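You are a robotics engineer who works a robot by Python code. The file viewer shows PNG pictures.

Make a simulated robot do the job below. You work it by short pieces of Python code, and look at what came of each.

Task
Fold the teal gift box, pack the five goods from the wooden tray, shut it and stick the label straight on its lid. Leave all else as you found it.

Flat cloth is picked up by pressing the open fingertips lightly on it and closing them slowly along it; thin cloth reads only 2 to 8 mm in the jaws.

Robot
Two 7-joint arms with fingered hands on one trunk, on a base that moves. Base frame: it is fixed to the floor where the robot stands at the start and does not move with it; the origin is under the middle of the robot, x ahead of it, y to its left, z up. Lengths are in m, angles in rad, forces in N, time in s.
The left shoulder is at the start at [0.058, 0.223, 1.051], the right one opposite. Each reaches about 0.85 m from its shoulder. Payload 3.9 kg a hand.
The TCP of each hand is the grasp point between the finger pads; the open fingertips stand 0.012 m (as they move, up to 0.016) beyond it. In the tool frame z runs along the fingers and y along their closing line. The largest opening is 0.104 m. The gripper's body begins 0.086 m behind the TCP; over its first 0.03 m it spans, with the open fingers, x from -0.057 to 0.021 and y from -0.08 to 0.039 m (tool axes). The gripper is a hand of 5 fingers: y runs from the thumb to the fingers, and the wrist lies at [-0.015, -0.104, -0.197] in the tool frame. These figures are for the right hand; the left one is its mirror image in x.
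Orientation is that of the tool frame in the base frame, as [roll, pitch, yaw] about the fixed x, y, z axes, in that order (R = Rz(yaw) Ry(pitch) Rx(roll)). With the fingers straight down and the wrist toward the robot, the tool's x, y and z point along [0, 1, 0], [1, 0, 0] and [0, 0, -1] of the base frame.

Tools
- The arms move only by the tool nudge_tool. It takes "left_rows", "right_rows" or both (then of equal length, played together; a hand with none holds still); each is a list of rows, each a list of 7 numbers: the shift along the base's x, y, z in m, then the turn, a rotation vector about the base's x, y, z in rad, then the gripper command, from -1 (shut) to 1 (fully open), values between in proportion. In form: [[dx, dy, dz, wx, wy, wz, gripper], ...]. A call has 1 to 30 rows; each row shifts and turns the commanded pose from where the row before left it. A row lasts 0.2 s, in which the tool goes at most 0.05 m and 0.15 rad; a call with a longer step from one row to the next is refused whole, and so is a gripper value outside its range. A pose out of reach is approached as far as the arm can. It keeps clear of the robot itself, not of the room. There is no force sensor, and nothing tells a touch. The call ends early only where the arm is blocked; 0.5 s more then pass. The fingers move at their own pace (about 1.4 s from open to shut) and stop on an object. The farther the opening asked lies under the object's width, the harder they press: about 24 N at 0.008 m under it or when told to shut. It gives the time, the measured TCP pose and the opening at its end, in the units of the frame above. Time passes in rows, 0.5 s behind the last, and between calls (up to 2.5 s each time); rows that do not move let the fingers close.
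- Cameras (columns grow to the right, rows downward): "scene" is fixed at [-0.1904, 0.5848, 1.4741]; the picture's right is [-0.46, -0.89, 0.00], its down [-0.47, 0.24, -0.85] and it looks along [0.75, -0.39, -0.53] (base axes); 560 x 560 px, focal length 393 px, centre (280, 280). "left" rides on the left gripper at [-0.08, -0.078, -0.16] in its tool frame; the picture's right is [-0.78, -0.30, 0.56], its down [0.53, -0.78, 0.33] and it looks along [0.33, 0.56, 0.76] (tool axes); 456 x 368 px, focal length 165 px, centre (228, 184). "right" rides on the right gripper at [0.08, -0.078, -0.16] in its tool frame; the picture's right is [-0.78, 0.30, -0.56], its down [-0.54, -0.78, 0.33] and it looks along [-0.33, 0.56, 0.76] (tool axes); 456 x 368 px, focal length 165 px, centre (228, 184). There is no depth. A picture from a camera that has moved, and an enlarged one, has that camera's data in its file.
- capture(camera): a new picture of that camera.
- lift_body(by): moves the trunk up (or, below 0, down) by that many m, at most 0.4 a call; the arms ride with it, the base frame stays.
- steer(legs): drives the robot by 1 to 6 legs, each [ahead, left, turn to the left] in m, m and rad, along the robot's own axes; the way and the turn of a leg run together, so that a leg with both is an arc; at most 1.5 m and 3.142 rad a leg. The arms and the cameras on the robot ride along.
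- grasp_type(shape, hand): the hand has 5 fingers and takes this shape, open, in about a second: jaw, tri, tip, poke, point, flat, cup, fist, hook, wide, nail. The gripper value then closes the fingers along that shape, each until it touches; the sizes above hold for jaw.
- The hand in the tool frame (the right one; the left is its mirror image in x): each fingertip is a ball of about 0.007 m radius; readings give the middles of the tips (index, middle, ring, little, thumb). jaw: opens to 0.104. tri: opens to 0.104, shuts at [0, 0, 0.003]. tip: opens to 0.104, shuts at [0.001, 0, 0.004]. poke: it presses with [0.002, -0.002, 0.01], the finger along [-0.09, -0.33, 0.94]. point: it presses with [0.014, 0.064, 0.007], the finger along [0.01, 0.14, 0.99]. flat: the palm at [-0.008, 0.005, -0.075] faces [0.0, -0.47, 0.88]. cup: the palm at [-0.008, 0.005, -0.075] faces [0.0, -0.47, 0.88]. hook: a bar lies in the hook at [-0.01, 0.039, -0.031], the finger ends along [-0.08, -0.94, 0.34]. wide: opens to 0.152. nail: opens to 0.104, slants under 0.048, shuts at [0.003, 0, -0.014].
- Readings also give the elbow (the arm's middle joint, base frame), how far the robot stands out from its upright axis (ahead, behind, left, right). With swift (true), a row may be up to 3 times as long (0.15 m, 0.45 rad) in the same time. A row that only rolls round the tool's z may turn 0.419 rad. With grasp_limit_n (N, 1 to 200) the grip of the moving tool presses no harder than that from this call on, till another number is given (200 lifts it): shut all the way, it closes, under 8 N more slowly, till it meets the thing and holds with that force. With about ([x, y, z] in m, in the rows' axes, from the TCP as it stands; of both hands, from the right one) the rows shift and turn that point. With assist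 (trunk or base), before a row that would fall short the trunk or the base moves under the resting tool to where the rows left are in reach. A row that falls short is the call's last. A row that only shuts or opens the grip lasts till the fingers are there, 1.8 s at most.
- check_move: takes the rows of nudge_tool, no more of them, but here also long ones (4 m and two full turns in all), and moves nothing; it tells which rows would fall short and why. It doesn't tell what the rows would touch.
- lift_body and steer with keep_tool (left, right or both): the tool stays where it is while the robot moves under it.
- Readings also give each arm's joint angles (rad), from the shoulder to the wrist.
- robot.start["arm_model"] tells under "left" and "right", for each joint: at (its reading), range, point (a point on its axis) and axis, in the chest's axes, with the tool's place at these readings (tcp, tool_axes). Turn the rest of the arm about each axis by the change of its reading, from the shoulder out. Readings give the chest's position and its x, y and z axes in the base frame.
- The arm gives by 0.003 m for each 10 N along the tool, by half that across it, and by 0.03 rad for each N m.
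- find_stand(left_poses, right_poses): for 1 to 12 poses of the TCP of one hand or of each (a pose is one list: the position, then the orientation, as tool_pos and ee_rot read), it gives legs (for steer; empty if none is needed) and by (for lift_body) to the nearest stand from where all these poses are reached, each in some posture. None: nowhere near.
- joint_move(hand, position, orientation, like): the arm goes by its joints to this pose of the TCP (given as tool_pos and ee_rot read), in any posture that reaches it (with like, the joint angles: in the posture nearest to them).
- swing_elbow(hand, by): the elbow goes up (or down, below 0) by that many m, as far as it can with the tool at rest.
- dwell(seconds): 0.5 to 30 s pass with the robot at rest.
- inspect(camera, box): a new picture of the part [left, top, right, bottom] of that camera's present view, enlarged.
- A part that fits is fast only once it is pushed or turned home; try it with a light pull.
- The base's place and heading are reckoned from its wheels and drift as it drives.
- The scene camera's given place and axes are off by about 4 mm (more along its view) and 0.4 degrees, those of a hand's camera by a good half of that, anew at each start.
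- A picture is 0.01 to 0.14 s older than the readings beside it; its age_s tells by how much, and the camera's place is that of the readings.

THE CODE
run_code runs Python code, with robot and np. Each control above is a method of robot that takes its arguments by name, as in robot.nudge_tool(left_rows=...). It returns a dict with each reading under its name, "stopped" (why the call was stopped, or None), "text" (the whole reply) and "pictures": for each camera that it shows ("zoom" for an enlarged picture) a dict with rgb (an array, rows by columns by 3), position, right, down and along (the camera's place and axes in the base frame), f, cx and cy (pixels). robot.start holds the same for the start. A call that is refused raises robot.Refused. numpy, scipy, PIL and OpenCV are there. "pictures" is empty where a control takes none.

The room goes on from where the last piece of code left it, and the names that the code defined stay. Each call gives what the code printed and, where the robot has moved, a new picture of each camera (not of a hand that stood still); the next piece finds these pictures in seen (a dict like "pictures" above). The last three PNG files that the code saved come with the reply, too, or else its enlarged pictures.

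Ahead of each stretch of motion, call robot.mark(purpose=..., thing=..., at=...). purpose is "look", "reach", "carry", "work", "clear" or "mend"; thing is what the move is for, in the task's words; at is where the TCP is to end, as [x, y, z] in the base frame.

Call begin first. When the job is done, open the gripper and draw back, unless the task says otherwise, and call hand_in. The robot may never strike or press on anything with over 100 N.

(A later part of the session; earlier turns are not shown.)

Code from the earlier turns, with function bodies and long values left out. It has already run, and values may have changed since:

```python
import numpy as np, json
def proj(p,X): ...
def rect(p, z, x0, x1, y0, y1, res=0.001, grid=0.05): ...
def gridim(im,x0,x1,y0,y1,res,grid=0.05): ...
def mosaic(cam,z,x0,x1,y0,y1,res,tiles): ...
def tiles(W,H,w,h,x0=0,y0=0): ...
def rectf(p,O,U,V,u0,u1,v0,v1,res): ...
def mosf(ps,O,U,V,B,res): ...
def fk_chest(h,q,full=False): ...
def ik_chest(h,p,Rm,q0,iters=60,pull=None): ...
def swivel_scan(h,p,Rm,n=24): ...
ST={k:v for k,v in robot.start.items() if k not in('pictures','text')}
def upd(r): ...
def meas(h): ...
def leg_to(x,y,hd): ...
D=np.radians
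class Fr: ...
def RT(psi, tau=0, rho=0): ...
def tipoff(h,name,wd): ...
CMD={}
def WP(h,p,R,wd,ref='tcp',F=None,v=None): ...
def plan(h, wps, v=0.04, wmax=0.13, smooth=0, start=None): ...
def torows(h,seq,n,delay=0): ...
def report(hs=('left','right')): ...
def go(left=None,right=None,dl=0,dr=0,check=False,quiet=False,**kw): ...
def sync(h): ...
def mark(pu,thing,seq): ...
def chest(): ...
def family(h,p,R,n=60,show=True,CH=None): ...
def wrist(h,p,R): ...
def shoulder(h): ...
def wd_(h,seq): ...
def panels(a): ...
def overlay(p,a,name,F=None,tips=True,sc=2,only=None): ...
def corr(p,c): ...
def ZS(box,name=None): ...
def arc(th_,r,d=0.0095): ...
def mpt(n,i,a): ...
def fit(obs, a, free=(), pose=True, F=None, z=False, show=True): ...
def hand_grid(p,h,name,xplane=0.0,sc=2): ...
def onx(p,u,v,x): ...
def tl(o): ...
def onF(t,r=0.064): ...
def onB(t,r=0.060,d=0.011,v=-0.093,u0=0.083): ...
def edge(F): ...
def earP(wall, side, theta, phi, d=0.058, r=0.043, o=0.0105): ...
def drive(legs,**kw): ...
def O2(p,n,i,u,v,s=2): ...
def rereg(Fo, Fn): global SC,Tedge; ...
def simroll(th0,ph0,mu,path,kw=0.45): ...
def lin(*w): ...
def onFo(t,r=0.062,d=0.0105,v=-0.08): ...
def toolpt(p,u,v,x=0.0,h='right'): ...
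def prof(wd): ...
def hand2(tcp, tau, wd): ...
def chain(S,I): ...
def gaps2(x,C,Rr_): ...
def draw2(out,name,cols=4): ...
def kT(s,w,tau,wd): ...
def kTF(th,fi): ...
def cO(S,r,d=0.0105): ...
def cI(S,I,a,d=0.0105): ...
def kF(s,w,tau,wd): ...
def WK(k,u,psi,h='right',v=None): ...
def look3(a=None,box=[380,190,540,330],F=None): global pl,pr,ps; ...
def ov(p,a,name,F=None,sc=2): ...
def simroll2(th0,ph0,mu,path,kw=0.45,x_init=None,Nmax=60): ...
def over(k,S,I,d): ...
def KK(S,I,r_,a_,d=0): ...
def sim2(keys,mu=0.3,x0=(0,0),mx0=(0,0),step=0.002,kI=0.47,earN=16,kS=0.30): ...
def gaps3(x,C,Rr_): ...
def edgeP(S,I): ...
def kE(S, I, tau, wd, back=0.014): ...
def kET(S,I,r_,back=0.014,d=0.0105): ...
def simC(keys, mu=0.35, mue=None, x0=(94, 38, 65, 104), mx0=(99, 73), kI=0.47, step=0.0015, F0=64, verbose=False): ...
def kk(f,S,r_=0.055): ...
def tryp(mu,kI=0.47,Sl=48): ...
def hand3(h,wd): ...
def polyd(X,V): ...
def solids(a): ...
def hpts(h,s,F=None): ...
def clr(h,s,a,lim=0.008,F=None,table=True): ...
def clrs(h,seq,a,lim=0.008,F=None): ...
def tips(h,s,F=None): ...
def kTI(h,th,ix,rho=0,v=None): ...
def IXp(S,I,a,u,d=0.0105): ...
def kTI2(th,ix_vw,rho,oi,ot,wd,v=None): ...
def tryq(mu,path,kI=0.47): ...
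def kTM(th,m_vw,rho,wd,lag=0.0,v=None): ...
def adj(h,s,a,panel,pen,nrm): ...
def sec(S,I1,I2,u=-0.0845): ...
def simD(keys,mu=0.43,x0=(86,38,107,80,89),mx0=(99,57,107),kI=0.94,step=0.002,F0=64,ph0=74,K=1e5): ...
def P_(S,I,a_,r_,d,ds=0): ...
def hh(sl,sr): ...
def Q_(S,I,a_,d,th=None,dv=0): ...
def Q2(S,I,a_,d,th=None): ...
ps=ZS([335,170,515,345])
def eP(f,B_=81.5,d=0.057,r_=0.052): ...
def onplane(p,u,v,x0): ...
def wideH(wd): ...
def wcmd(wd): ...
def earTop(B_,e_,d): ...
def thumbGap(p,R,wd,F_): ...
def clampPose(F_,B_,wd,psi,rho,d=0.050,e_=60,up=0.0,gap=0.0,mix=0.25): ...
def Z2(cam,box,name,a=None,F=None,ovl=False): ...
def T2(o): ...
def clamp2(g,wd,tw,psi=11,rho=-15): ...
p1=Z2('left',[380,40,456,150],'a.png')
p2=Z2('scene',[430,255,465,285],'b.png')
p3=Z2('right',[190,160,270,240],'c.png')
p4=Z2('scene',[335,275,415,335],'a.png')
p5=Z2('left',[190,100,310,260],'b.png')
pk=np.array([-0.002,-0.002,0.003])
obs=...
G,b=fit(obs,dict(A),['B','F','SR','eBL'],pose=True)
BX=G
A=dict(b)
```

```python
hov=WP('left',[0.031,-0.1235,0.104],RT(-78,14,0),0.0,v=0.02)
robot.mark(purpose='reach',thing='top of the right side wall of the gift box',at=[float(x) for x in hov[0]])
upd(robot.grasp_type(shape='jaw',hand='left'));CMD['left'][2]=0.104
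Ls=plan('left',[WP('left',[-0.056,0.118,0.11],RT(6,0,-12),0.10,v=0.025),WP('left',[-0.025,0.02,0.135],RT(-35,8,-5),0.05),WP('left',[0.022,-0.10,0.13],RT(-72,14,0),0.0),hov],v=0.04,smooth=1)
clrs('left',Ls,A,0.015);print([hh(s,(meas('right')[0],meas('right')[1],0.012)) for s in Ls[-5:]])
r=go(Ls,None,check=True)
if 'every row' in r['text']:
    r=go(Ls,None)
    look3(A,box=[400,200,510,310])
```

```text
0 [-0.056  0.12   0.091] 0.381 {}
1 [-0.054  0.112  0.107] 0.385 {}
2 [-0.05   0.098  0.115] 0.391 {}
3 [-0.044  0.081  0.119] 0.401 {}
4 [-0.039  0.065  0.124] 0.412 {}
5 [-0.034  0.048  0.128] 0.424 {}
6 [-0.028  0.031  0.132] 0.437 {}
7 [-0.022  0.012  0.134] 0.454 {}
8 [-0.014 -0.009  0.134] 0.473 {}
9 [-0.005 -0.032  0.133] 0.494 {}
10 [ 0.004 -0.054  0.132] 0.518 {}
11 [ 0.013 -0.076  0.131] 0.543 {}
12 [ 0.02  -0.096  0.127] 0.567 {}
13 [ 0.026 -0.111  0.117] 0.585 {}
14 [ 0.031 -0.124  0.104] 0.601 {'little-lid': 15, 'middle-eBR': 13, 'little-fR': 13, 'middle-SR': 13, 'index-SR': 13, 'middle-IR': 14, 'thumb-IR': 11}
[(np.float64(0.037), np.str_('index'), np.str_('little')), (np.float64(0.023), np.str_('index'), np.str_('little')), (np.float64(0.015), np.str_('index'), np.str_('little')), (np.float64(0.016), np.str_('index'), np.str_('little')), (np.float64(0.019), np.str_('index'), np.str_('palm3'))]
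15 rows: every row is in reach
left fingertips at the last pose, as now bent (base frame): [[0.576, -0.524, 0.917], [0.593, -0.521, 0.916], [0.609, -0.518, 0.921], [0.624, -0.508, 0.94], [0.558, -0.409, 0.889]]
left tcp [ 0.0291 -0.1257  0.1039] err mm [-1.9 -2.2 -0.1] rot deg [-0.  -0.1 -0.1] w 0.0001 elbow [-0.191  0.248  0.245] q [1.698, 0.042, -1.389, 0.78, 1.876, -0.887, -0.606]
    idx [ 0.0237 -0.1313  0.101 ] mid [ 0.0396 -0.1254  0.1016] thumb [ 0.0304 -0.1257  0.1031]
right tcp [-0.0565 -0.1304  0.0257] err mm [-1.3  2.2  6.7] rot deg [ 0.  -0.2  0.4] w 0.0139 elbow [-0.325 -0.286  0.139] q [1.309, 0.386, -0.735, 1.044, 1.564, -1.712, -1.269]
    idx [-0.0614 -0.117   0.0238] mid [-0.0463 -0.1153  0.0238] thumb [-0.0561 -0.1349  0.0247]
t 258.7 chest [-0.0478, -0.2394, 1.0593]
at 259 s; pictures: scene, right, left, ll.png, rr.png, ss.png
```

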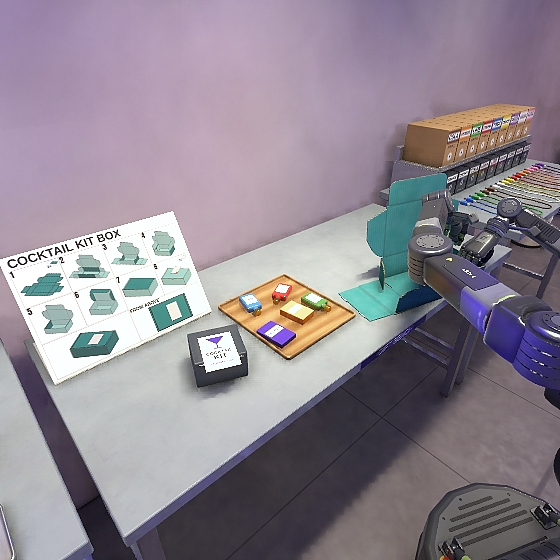

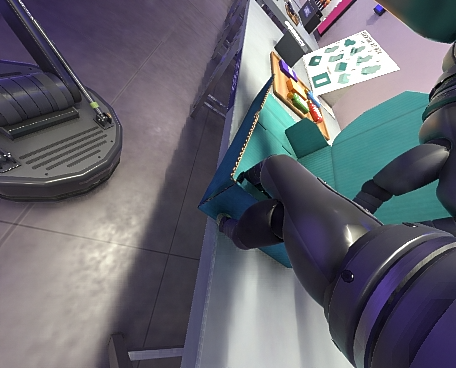

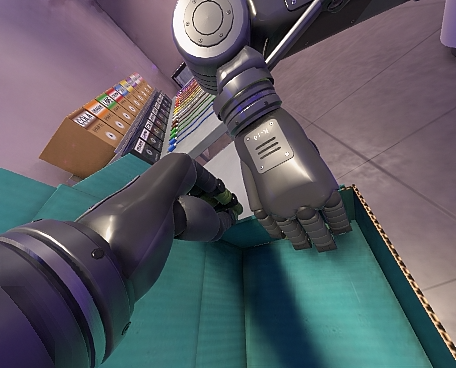

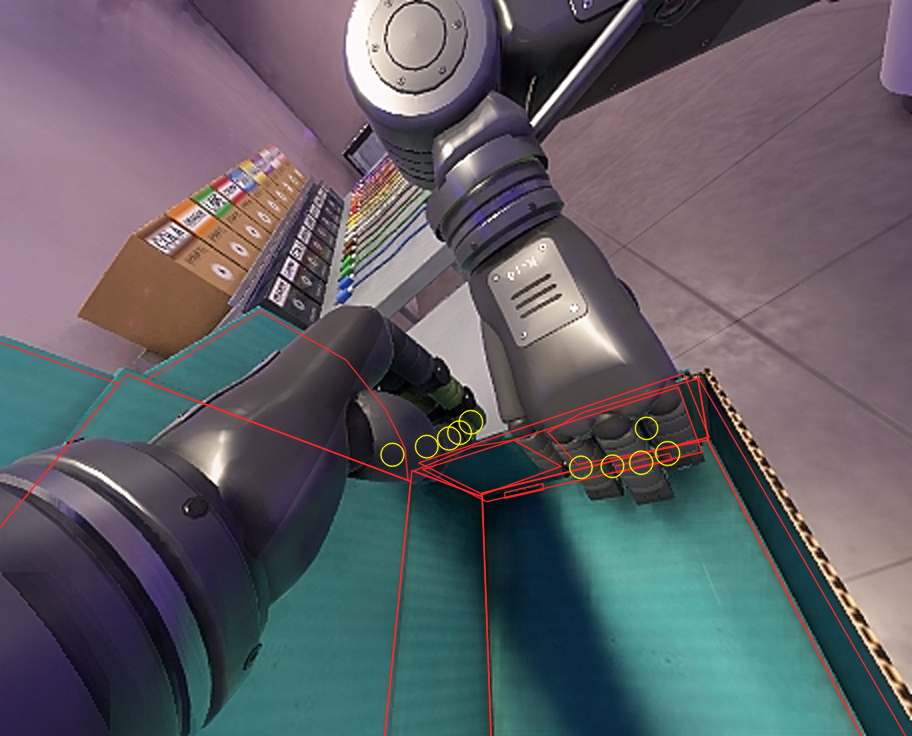

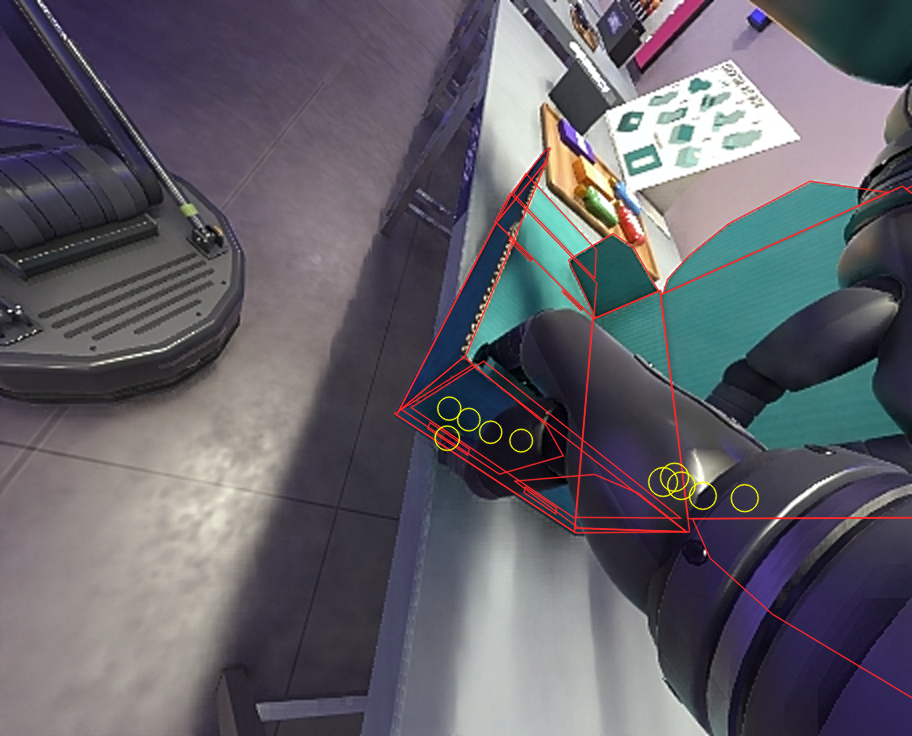

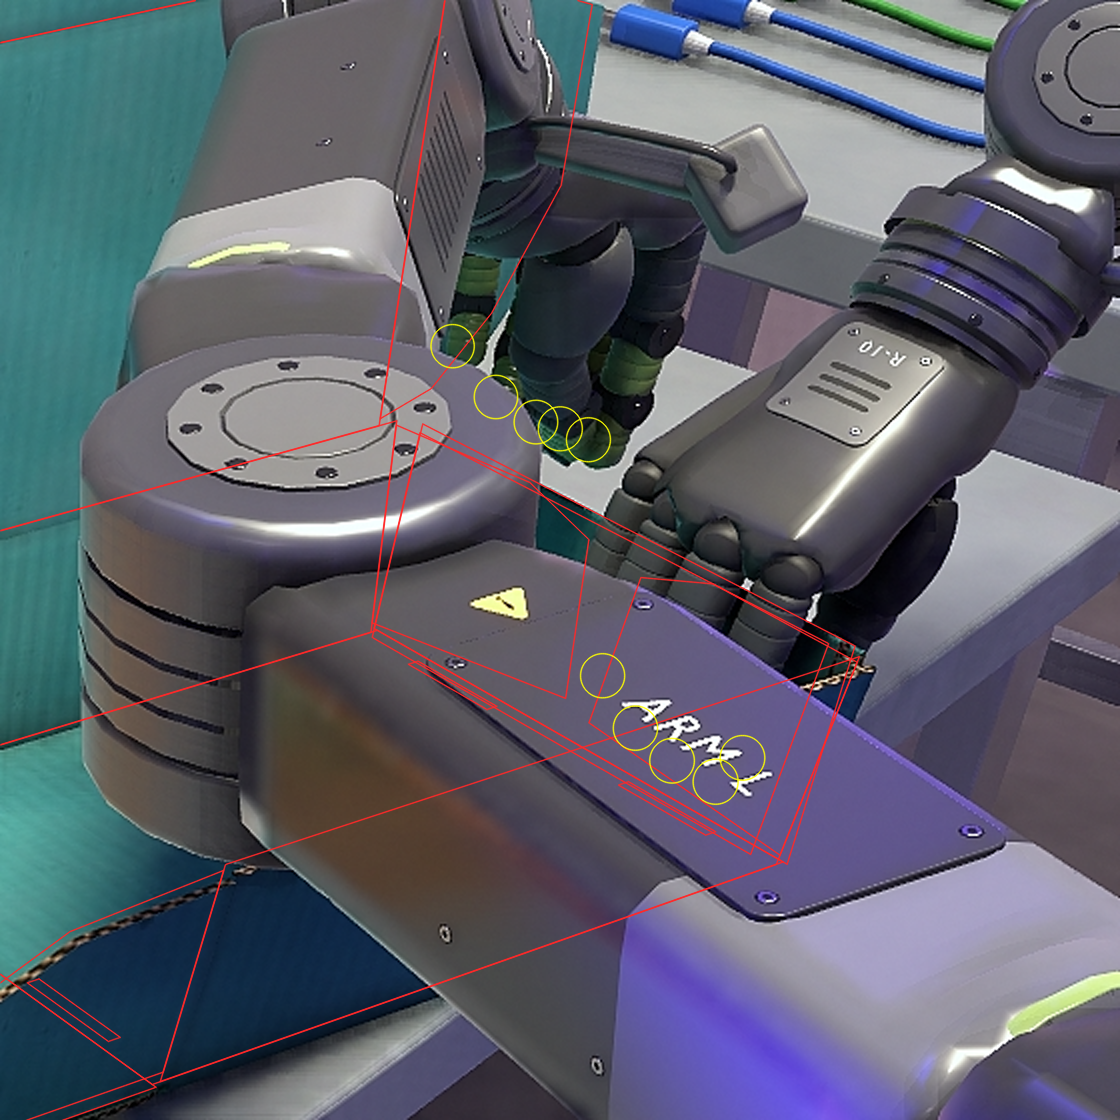

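```python
print(ST['left_fingertips'])
p1=Z2('left',[195,180,295,260],'a.png',ovl=True)
p2=Z2('scene',[440,225,480,265],'b.png',ovl=True)
p3=Z2('left',[195,180,295,260],'c.png')
```

```text
[[-0.0065, 0.0036, 0.0039], [0.0103, 0.0013, 0.0027], [0.0258, 0.0033, 0.0005], [0.043, 0.0044, -0.0119], [0.0013, 0.0001, 0.0008]]
at 259 s; pictures: a.png, b.png, c.png
```

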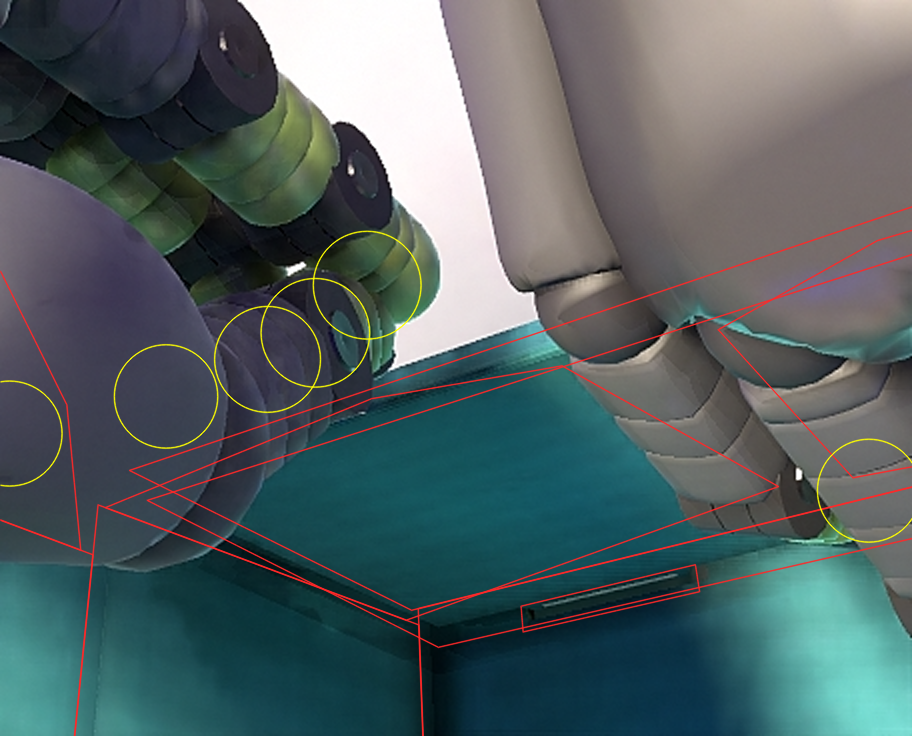

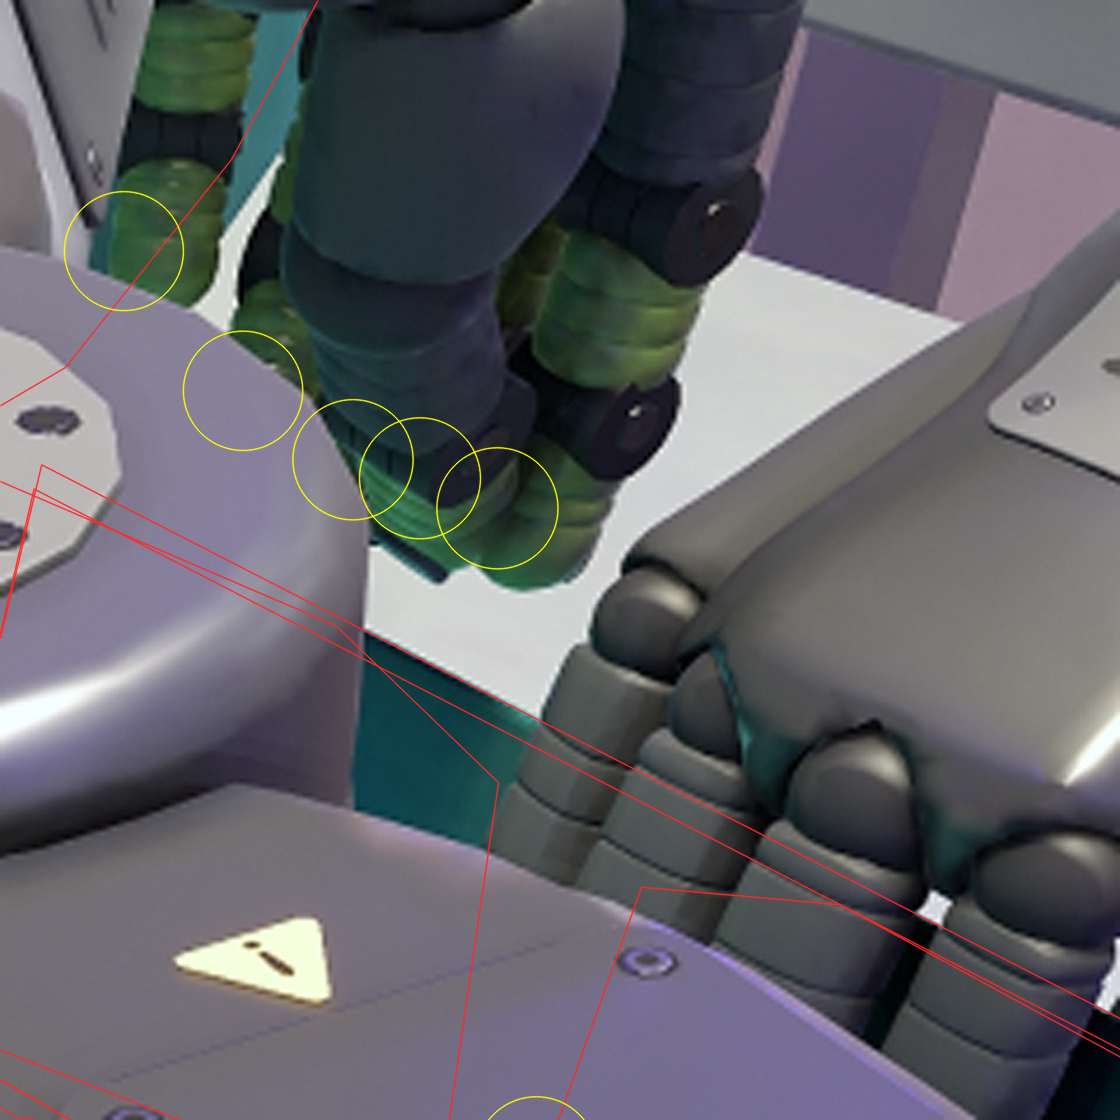

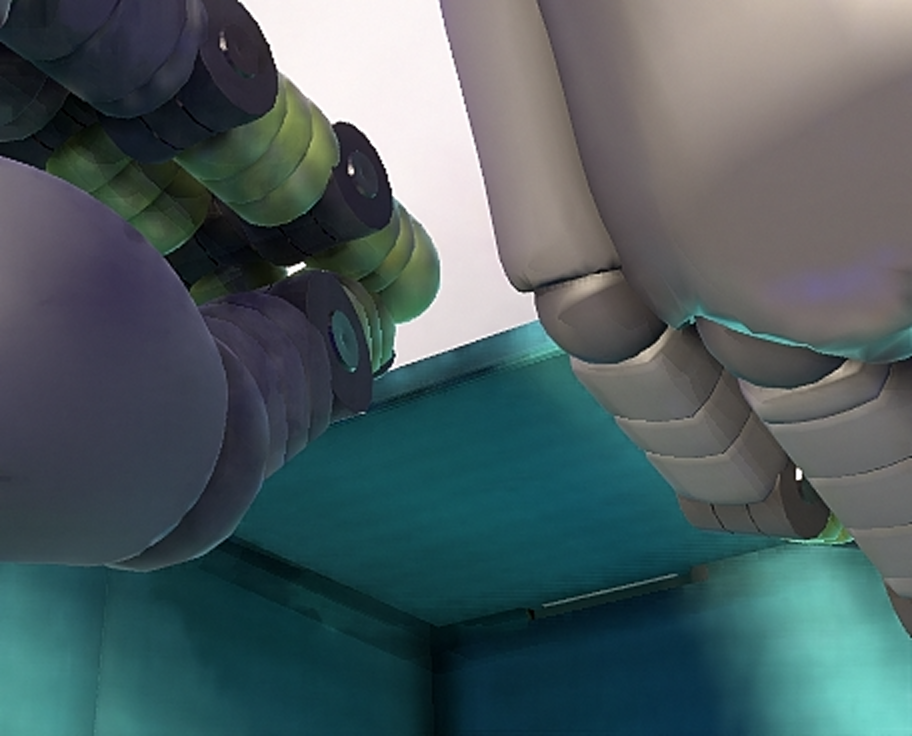

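```python
Ls=plan('left',[WP('left',[0.031,-0.1235,0.096],RT(-78,14,0),0.0,v=0.01),WP('left',[0.031,-0.1235,0.081],RT(-78,14,0),0.0,v=0.005)])
mark('work','top of the right side wall of the gift box (press the tabs home)',Ls)
r=go(Ls,None)
print(r['text'][:200]); print([k for k in r])
p1=Z2('left',[195,170,295,250],'a.png')
p2=Z2('scene',[440,230,480,270],'b.png')
p3=Z2('right',[190,160,270,240],'c.png')
```

```text
left tcp [ 0.0286 -0.1253  0.0933] err mm [-2.4 -1.8 12.3] rot deg [-0.4 -0.5 -0. ] w 0.0001 elbow [-0.191  0.249  0.239] q [1.672, 0.044, -1.384, 0.787, 1.862, -0.862, -0.618]
    idx [ 0.0232 -0.131   0.0904] mid [ 0.0387 -0.1248  0.0923] thumb [ 0.0287 -0.1259  0.0933]
right tcp [-0.0568 -0.1304  0.0257] err mm [-1.6  2.2  6.7] rot deg [ 0.  -0.2  0.3] w 0.0139 elbow [-0.326 -0.286  0.141] q [1.311, 0.384, -0.737, 1.035, 1.562, -1.71, -1.274]
    idx [-0.0617 -0.117   0.0238] mid [-0.0467 -0.1169  0.0242] thumb [-0.0564 -0.1349  0.0247]
t 259.8 chest [-0.049, -0.2394, 1.0596]
time_s: 259.8
left_tool_pos: [0.5687, -0.4665, 0.8933]
left_ee_rot: [2.888, -0.007, 0.201]
left_width: 0.0001
left_shape: jaw
left_fingertips: [[-0.0065, 0.0036, 0.0039], [0.01, 0.0013, 0.0014], [0.02
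['stopped', 'text', 'time_s', 'left_tool_pos', 'left_ee_rot', 'left_width', 'left_shape', 'left_fingertips', 'left_joint angles', 'left_elbow', 'right_tool_pos', 'right_ee_rot', 'right_width', 'right_shape', 'right_fingertips', 'right_joint angles', 'right_elbow', "left joints allow a turn about the tool's z of", 'trunk travel left (down, up)', 'robot x, y, heading', 'stands out', 'chest position', 'chest axes', 'pictures']
at 260 s; pictures: scene, left, a.png, b.png, c.png
```

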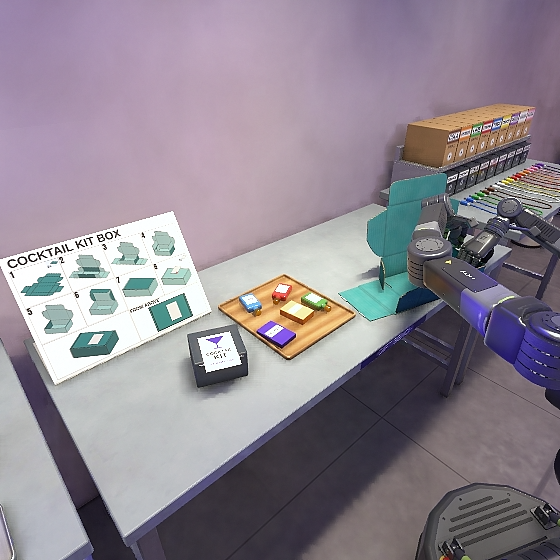

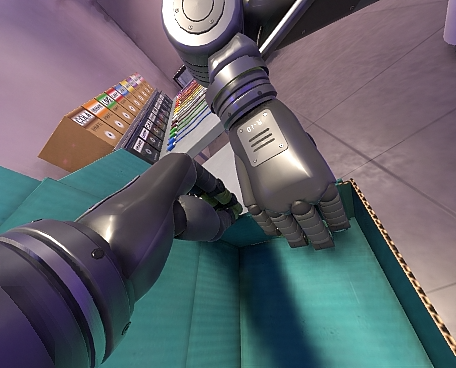

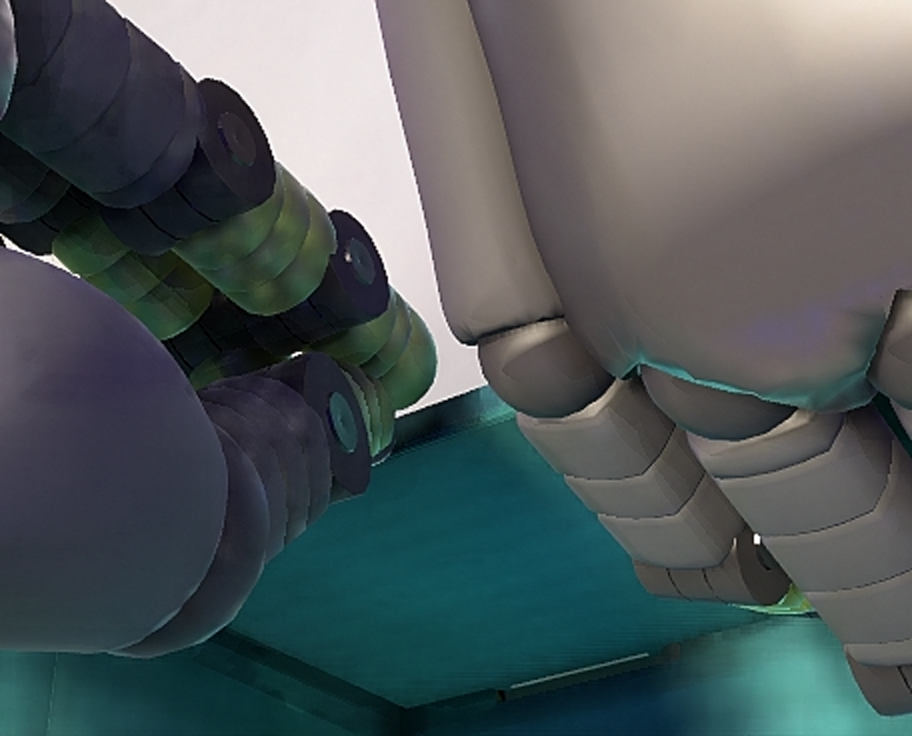

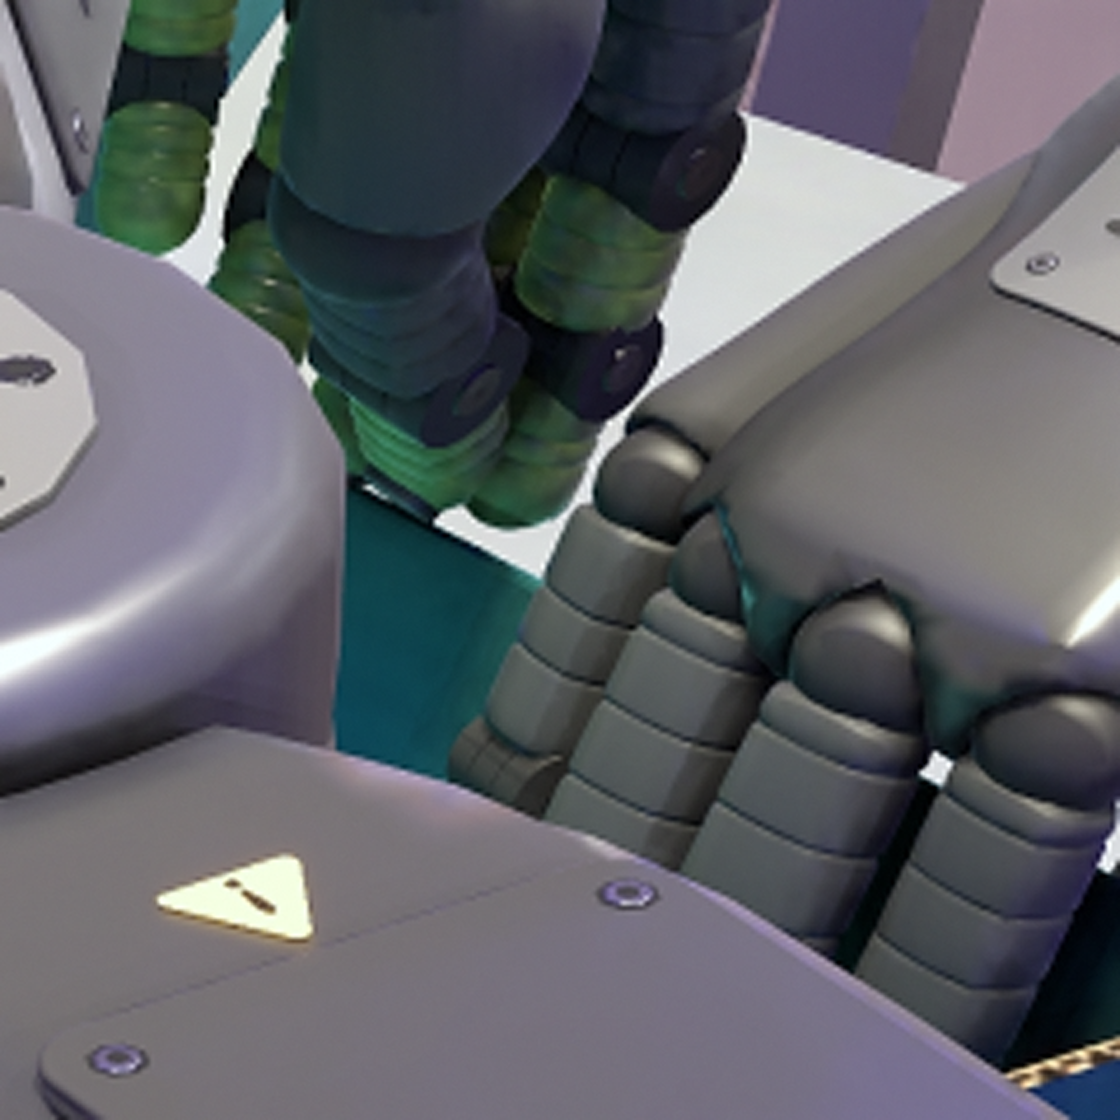

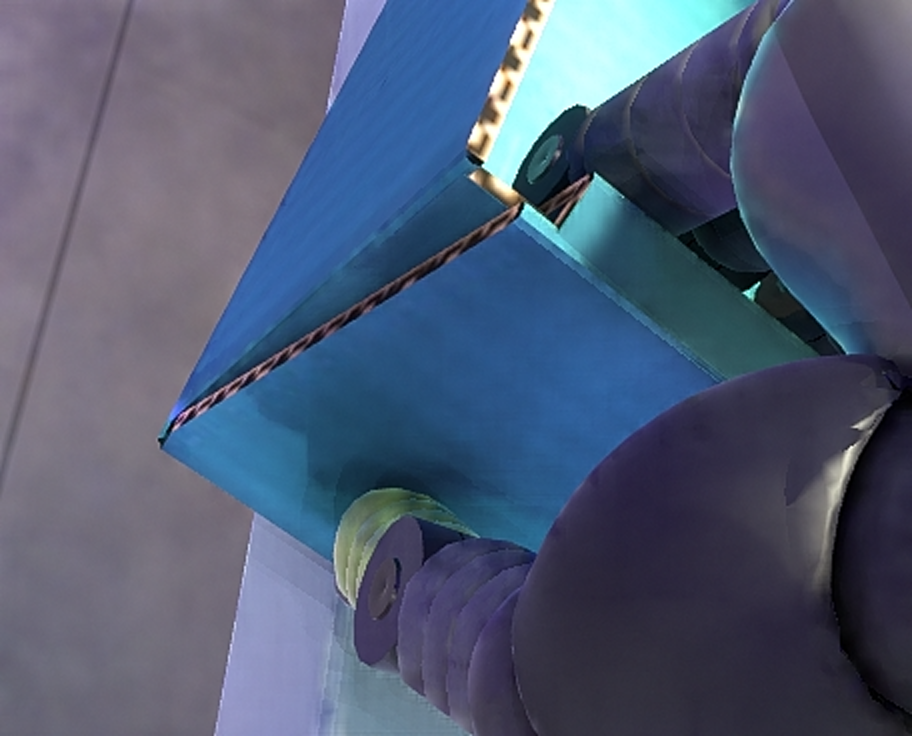

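```python
def pj(p,X,F=None): return np.round(proj(p,(F or BX).w(X))[0]*2,0)
P0=pj(p3,[-0.0845,-0.132,0.0805]);print(P0,pj(p3,[-0.0845,-0.132,0.003]),pj(p3,[-0.0845,-0.129,0.0805])-P0)
for c1 in (40,50,60,70,80,90):
    a=D(90+c1);e=np.array([-np.cos(a),np.sin(a)]);n=np.array([-np.sin(a),-np.cos(a)]);h1=np.array([-0.129,0.0805]);h2=h1+0.006*e
    print(c1,[pj(p3,[-0.080,*x])-P0 for x in (h1+0.003*n,h2+0.003*n,h2,h2+[0.003,0])])
pa_=Z2('right',[222,165,252,192],'a.png')
pb_=Z2('left',[243,228,278,253],'b.png')
pc_=Z2('left',[325,170,375,210],'c.png')
```

```text
[492. 237.] [136. 452.] [  9. -24.]
40 [array([51., 14.]), array([ 93., -34.]), array([ 86., -44.]), array([ 93., -66.])]
50 [array([54., 10.]), array([ 93., -41.]), array([ 83., -46.]), array([ 90., -68.])]
60 [array([57.,  5.]), array([ 92., -47.]), array([ 78., -47.]), array([ 86., -69.])]
70 [array([60.,  1.]), array([ 89., -50.]), array([ 73., -47.]), array([ 81., -69.])]
80 [array([63., -4.]), array([ 86., -53.]), array([ 68., -45.]), array([ 75., -66.])]
90 [array([64., -8.]), array([ 81., -53.]), array([ 61., -41.]), array([ 69., -63.])]
at 260 s; pictures: a.png, b.png, c.png
```

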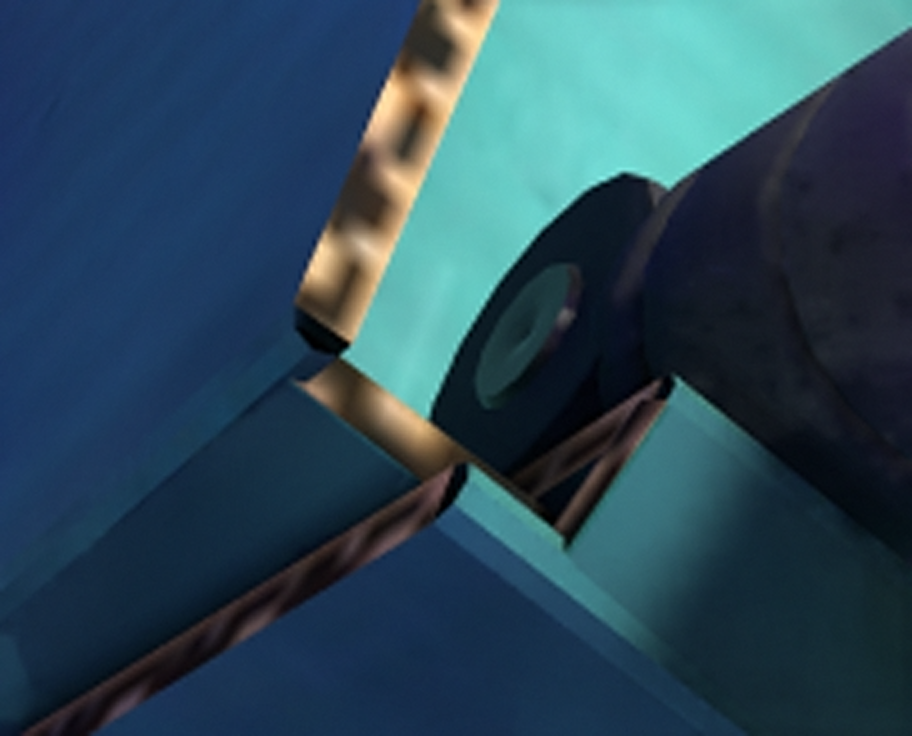

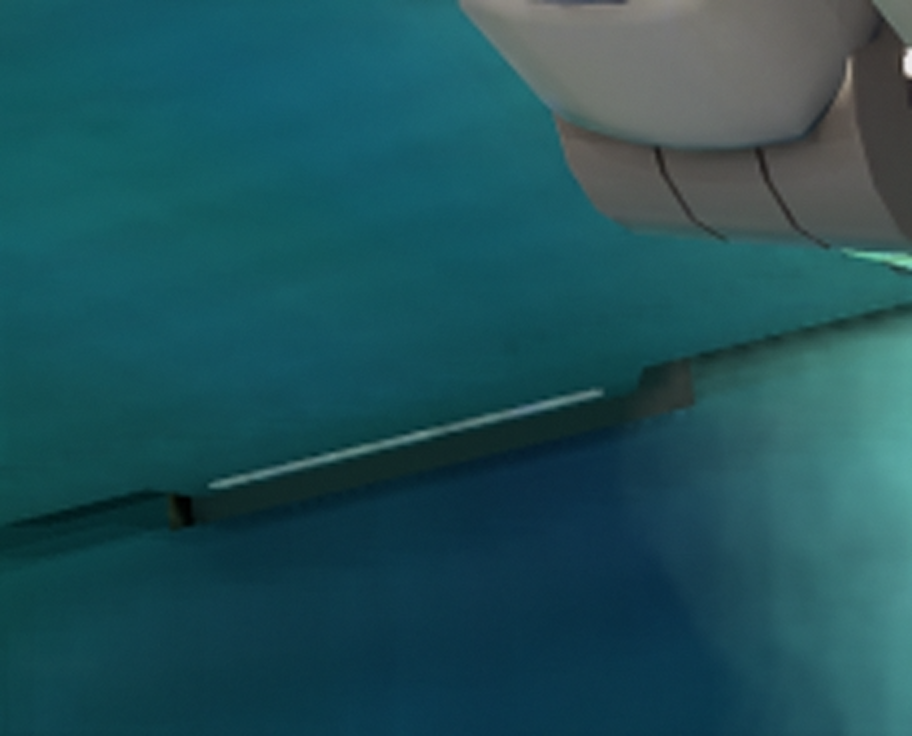

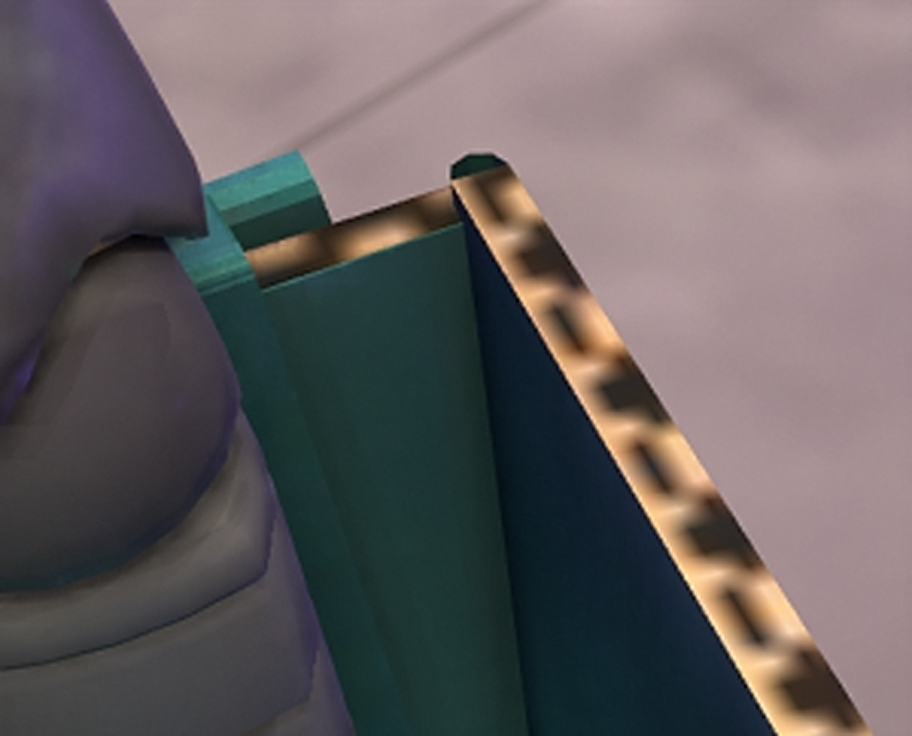

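```python
cur=BX.b(CMD['right'][0]);print(cur)
Rs=[(BX.w(cur+[-0.001,0.002,0.003]),CMD['right'][1],0.008),(BX.w(cur+[-0.0015,0.004,0.006]),CMD['right'][1],0.013),(BX.w(cur+[-0.0015,0.005,0.006]),CMD['right'][1],0.013)]
mark('work','right side wall of the gift box (press its tabs home)',Rs)
r=go(None,Rs)
print(ST['right_fingertips'])
pb_=Z2('left',[243,228,278,253],'a.png')
p3=Z2('right',[190,160,270,240],'b.png')
p1=Z2('left',[195,170,375,270],'c.png')
```

```text
[-0.05511614 -0.13265194  0.01899998]
left tcp [ 0.0287 -0.1256  0.0929] err mm [-2.3 -2.1 11.9] rot deg [-0.4 -0.6 -0. ] w 0.0001 elbow [-0.191  0.247  0.238] q [1.672, 0.045, -1.384, 0.791, 1.859, -0.862, -0.614]
    idx [ 0.0233 -0.1313  0.09  ] mid [ 0.0388 -0.1251  0.092 ] thumb [ 0.0288 -0.1262  0.0929]
right tcp [-0.0586 -0.1291  0.0268] err mm [-1.9 -1.5  1.8] rot deg [-0.2 -0.   0. ] w 0.0127 elbow [-0.326 -0.286  0.141] q [1.311, 0.382, -0.737, 1.047, 1.56, -1.712, -1.257]
    idx [-0.0635 -0.1157  0.0249] mid [-0.0481 -0.1145  0.0256] thumb [-0.0572 -0.1373  0.0245]
t 260.9 chest [-0.0492, -0.2402, 1.0595]
[[0.0042, 0.0136, 0.0026], [-0.0112, 0.014, 0.0019], [-0.0267, 0.0131, -0.0008], [-0.0425, 0.0133, -0.0119], [-0.0009, -0.0083, 0.0019]]
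at 261 s; pictures: scene, a.png, b.png, c.png
```

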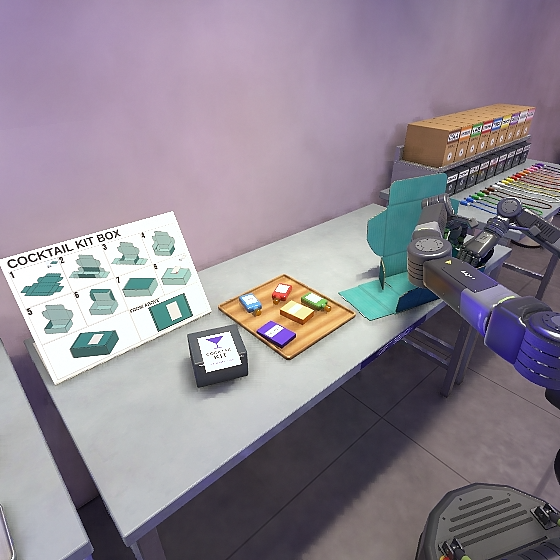

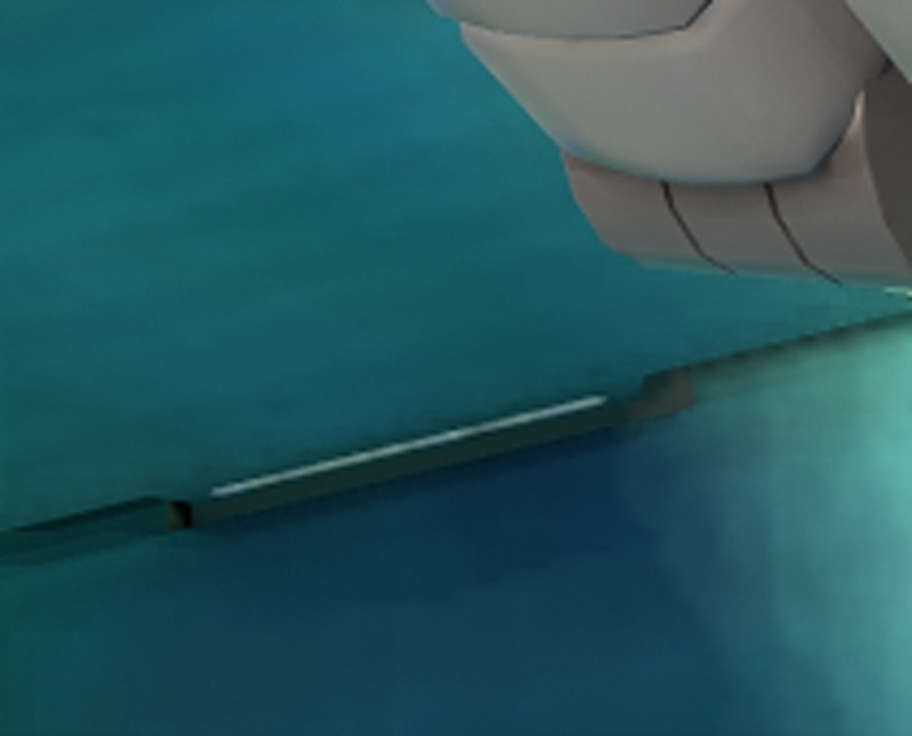

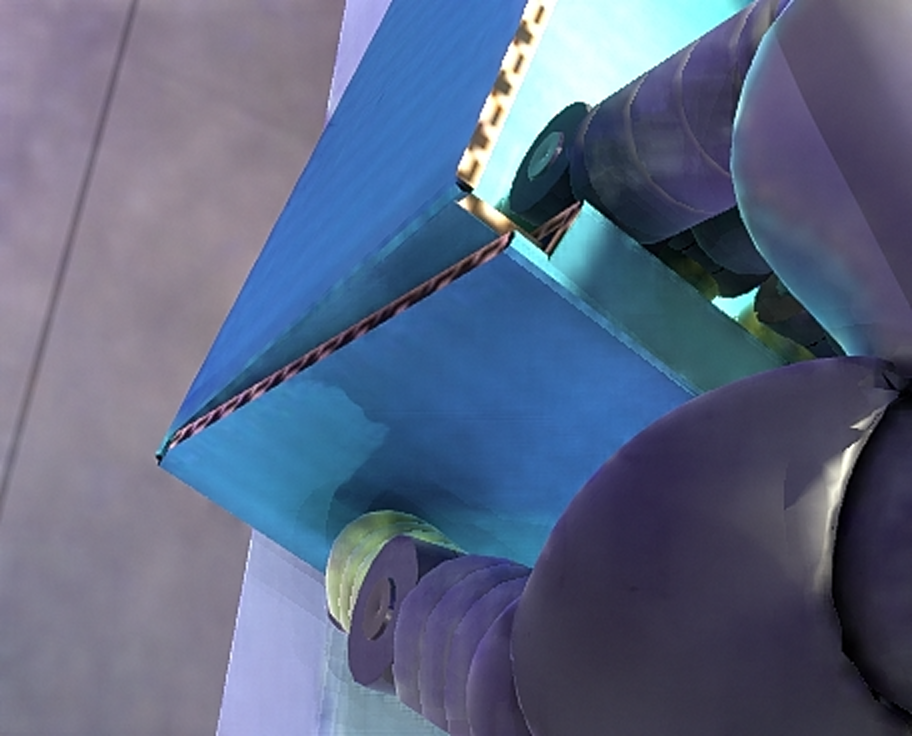

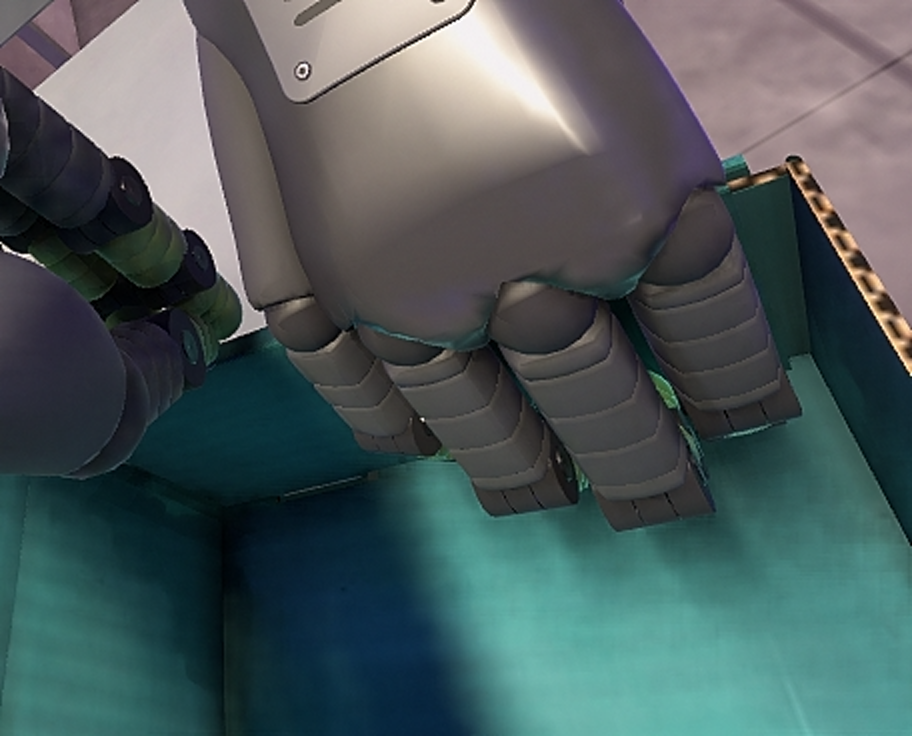

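```python
Ls=[WP('left',[0.031,-0.1235,w_],RT(-78,14,0),0.0)[:3] for w_ in (0.086,0.0905)]
cur=BX.b(CMD['right'][0])
Rs=[(BX.w(cur),CMD['right'][1],0.017)]
mark('work','right side wall of the gift box (press its tabs home)',Ls)
r=go(Ls,Rs,dr=2)
print(ST['right_fingertips'])
pb_=Z2('left',[243,230,278,255],'a.png')
p3=Z2('right',[190,160,270,240],'b.png')
pa_=Z2('right',[222,165,252,192],'c.png')
```

```text
left tcp [ 0.0283 -0.125   0.0938] err mm [-2.7 -1.5  3.3] rot deg [-0.  -0.2  0. ] w 0.0001 elbow [-0.192  0.252  0.237] q [1.677, 0.047, -1.382, 0.792, 1.855, -0.874, -0.607]
    idx [ 0.0229 -0.1307  0.0909] mid [ 0.0384 -0.1245  0.0928] thumb [ 0.0284 -0.1256  0.0938]
right tcp [-0.0573 -0.1276  0.0266] err mm [-0.7  0.   1.6] rot deg [-0.1  0.1  0.1] w 0.018 elbow [-0.329 -0.286  0.141] q [1.309, 0.386, -0.737, 1.058, 1.56, -1.712, -1.251]
    idx [-0.0619 -0.1114  0.0248] mid [-0.0481 -0.1118  0.0255] thumb [-0.0567 -0.1336  0.0268]
t 262.3 chest [-0.0453, -0.2392, 1.0596]
[[0.0037, 0.0164, 0.0026], [-0.01, 0.0153, 0.0019], [-0.0277, 0.0134, -0.0006], [-0.0436, 0.0155, -0.0117], [-0.0003, -0.006, -0.0005]]
at 262 s; pictures: scene, right, a.png, b.png, c.png
```

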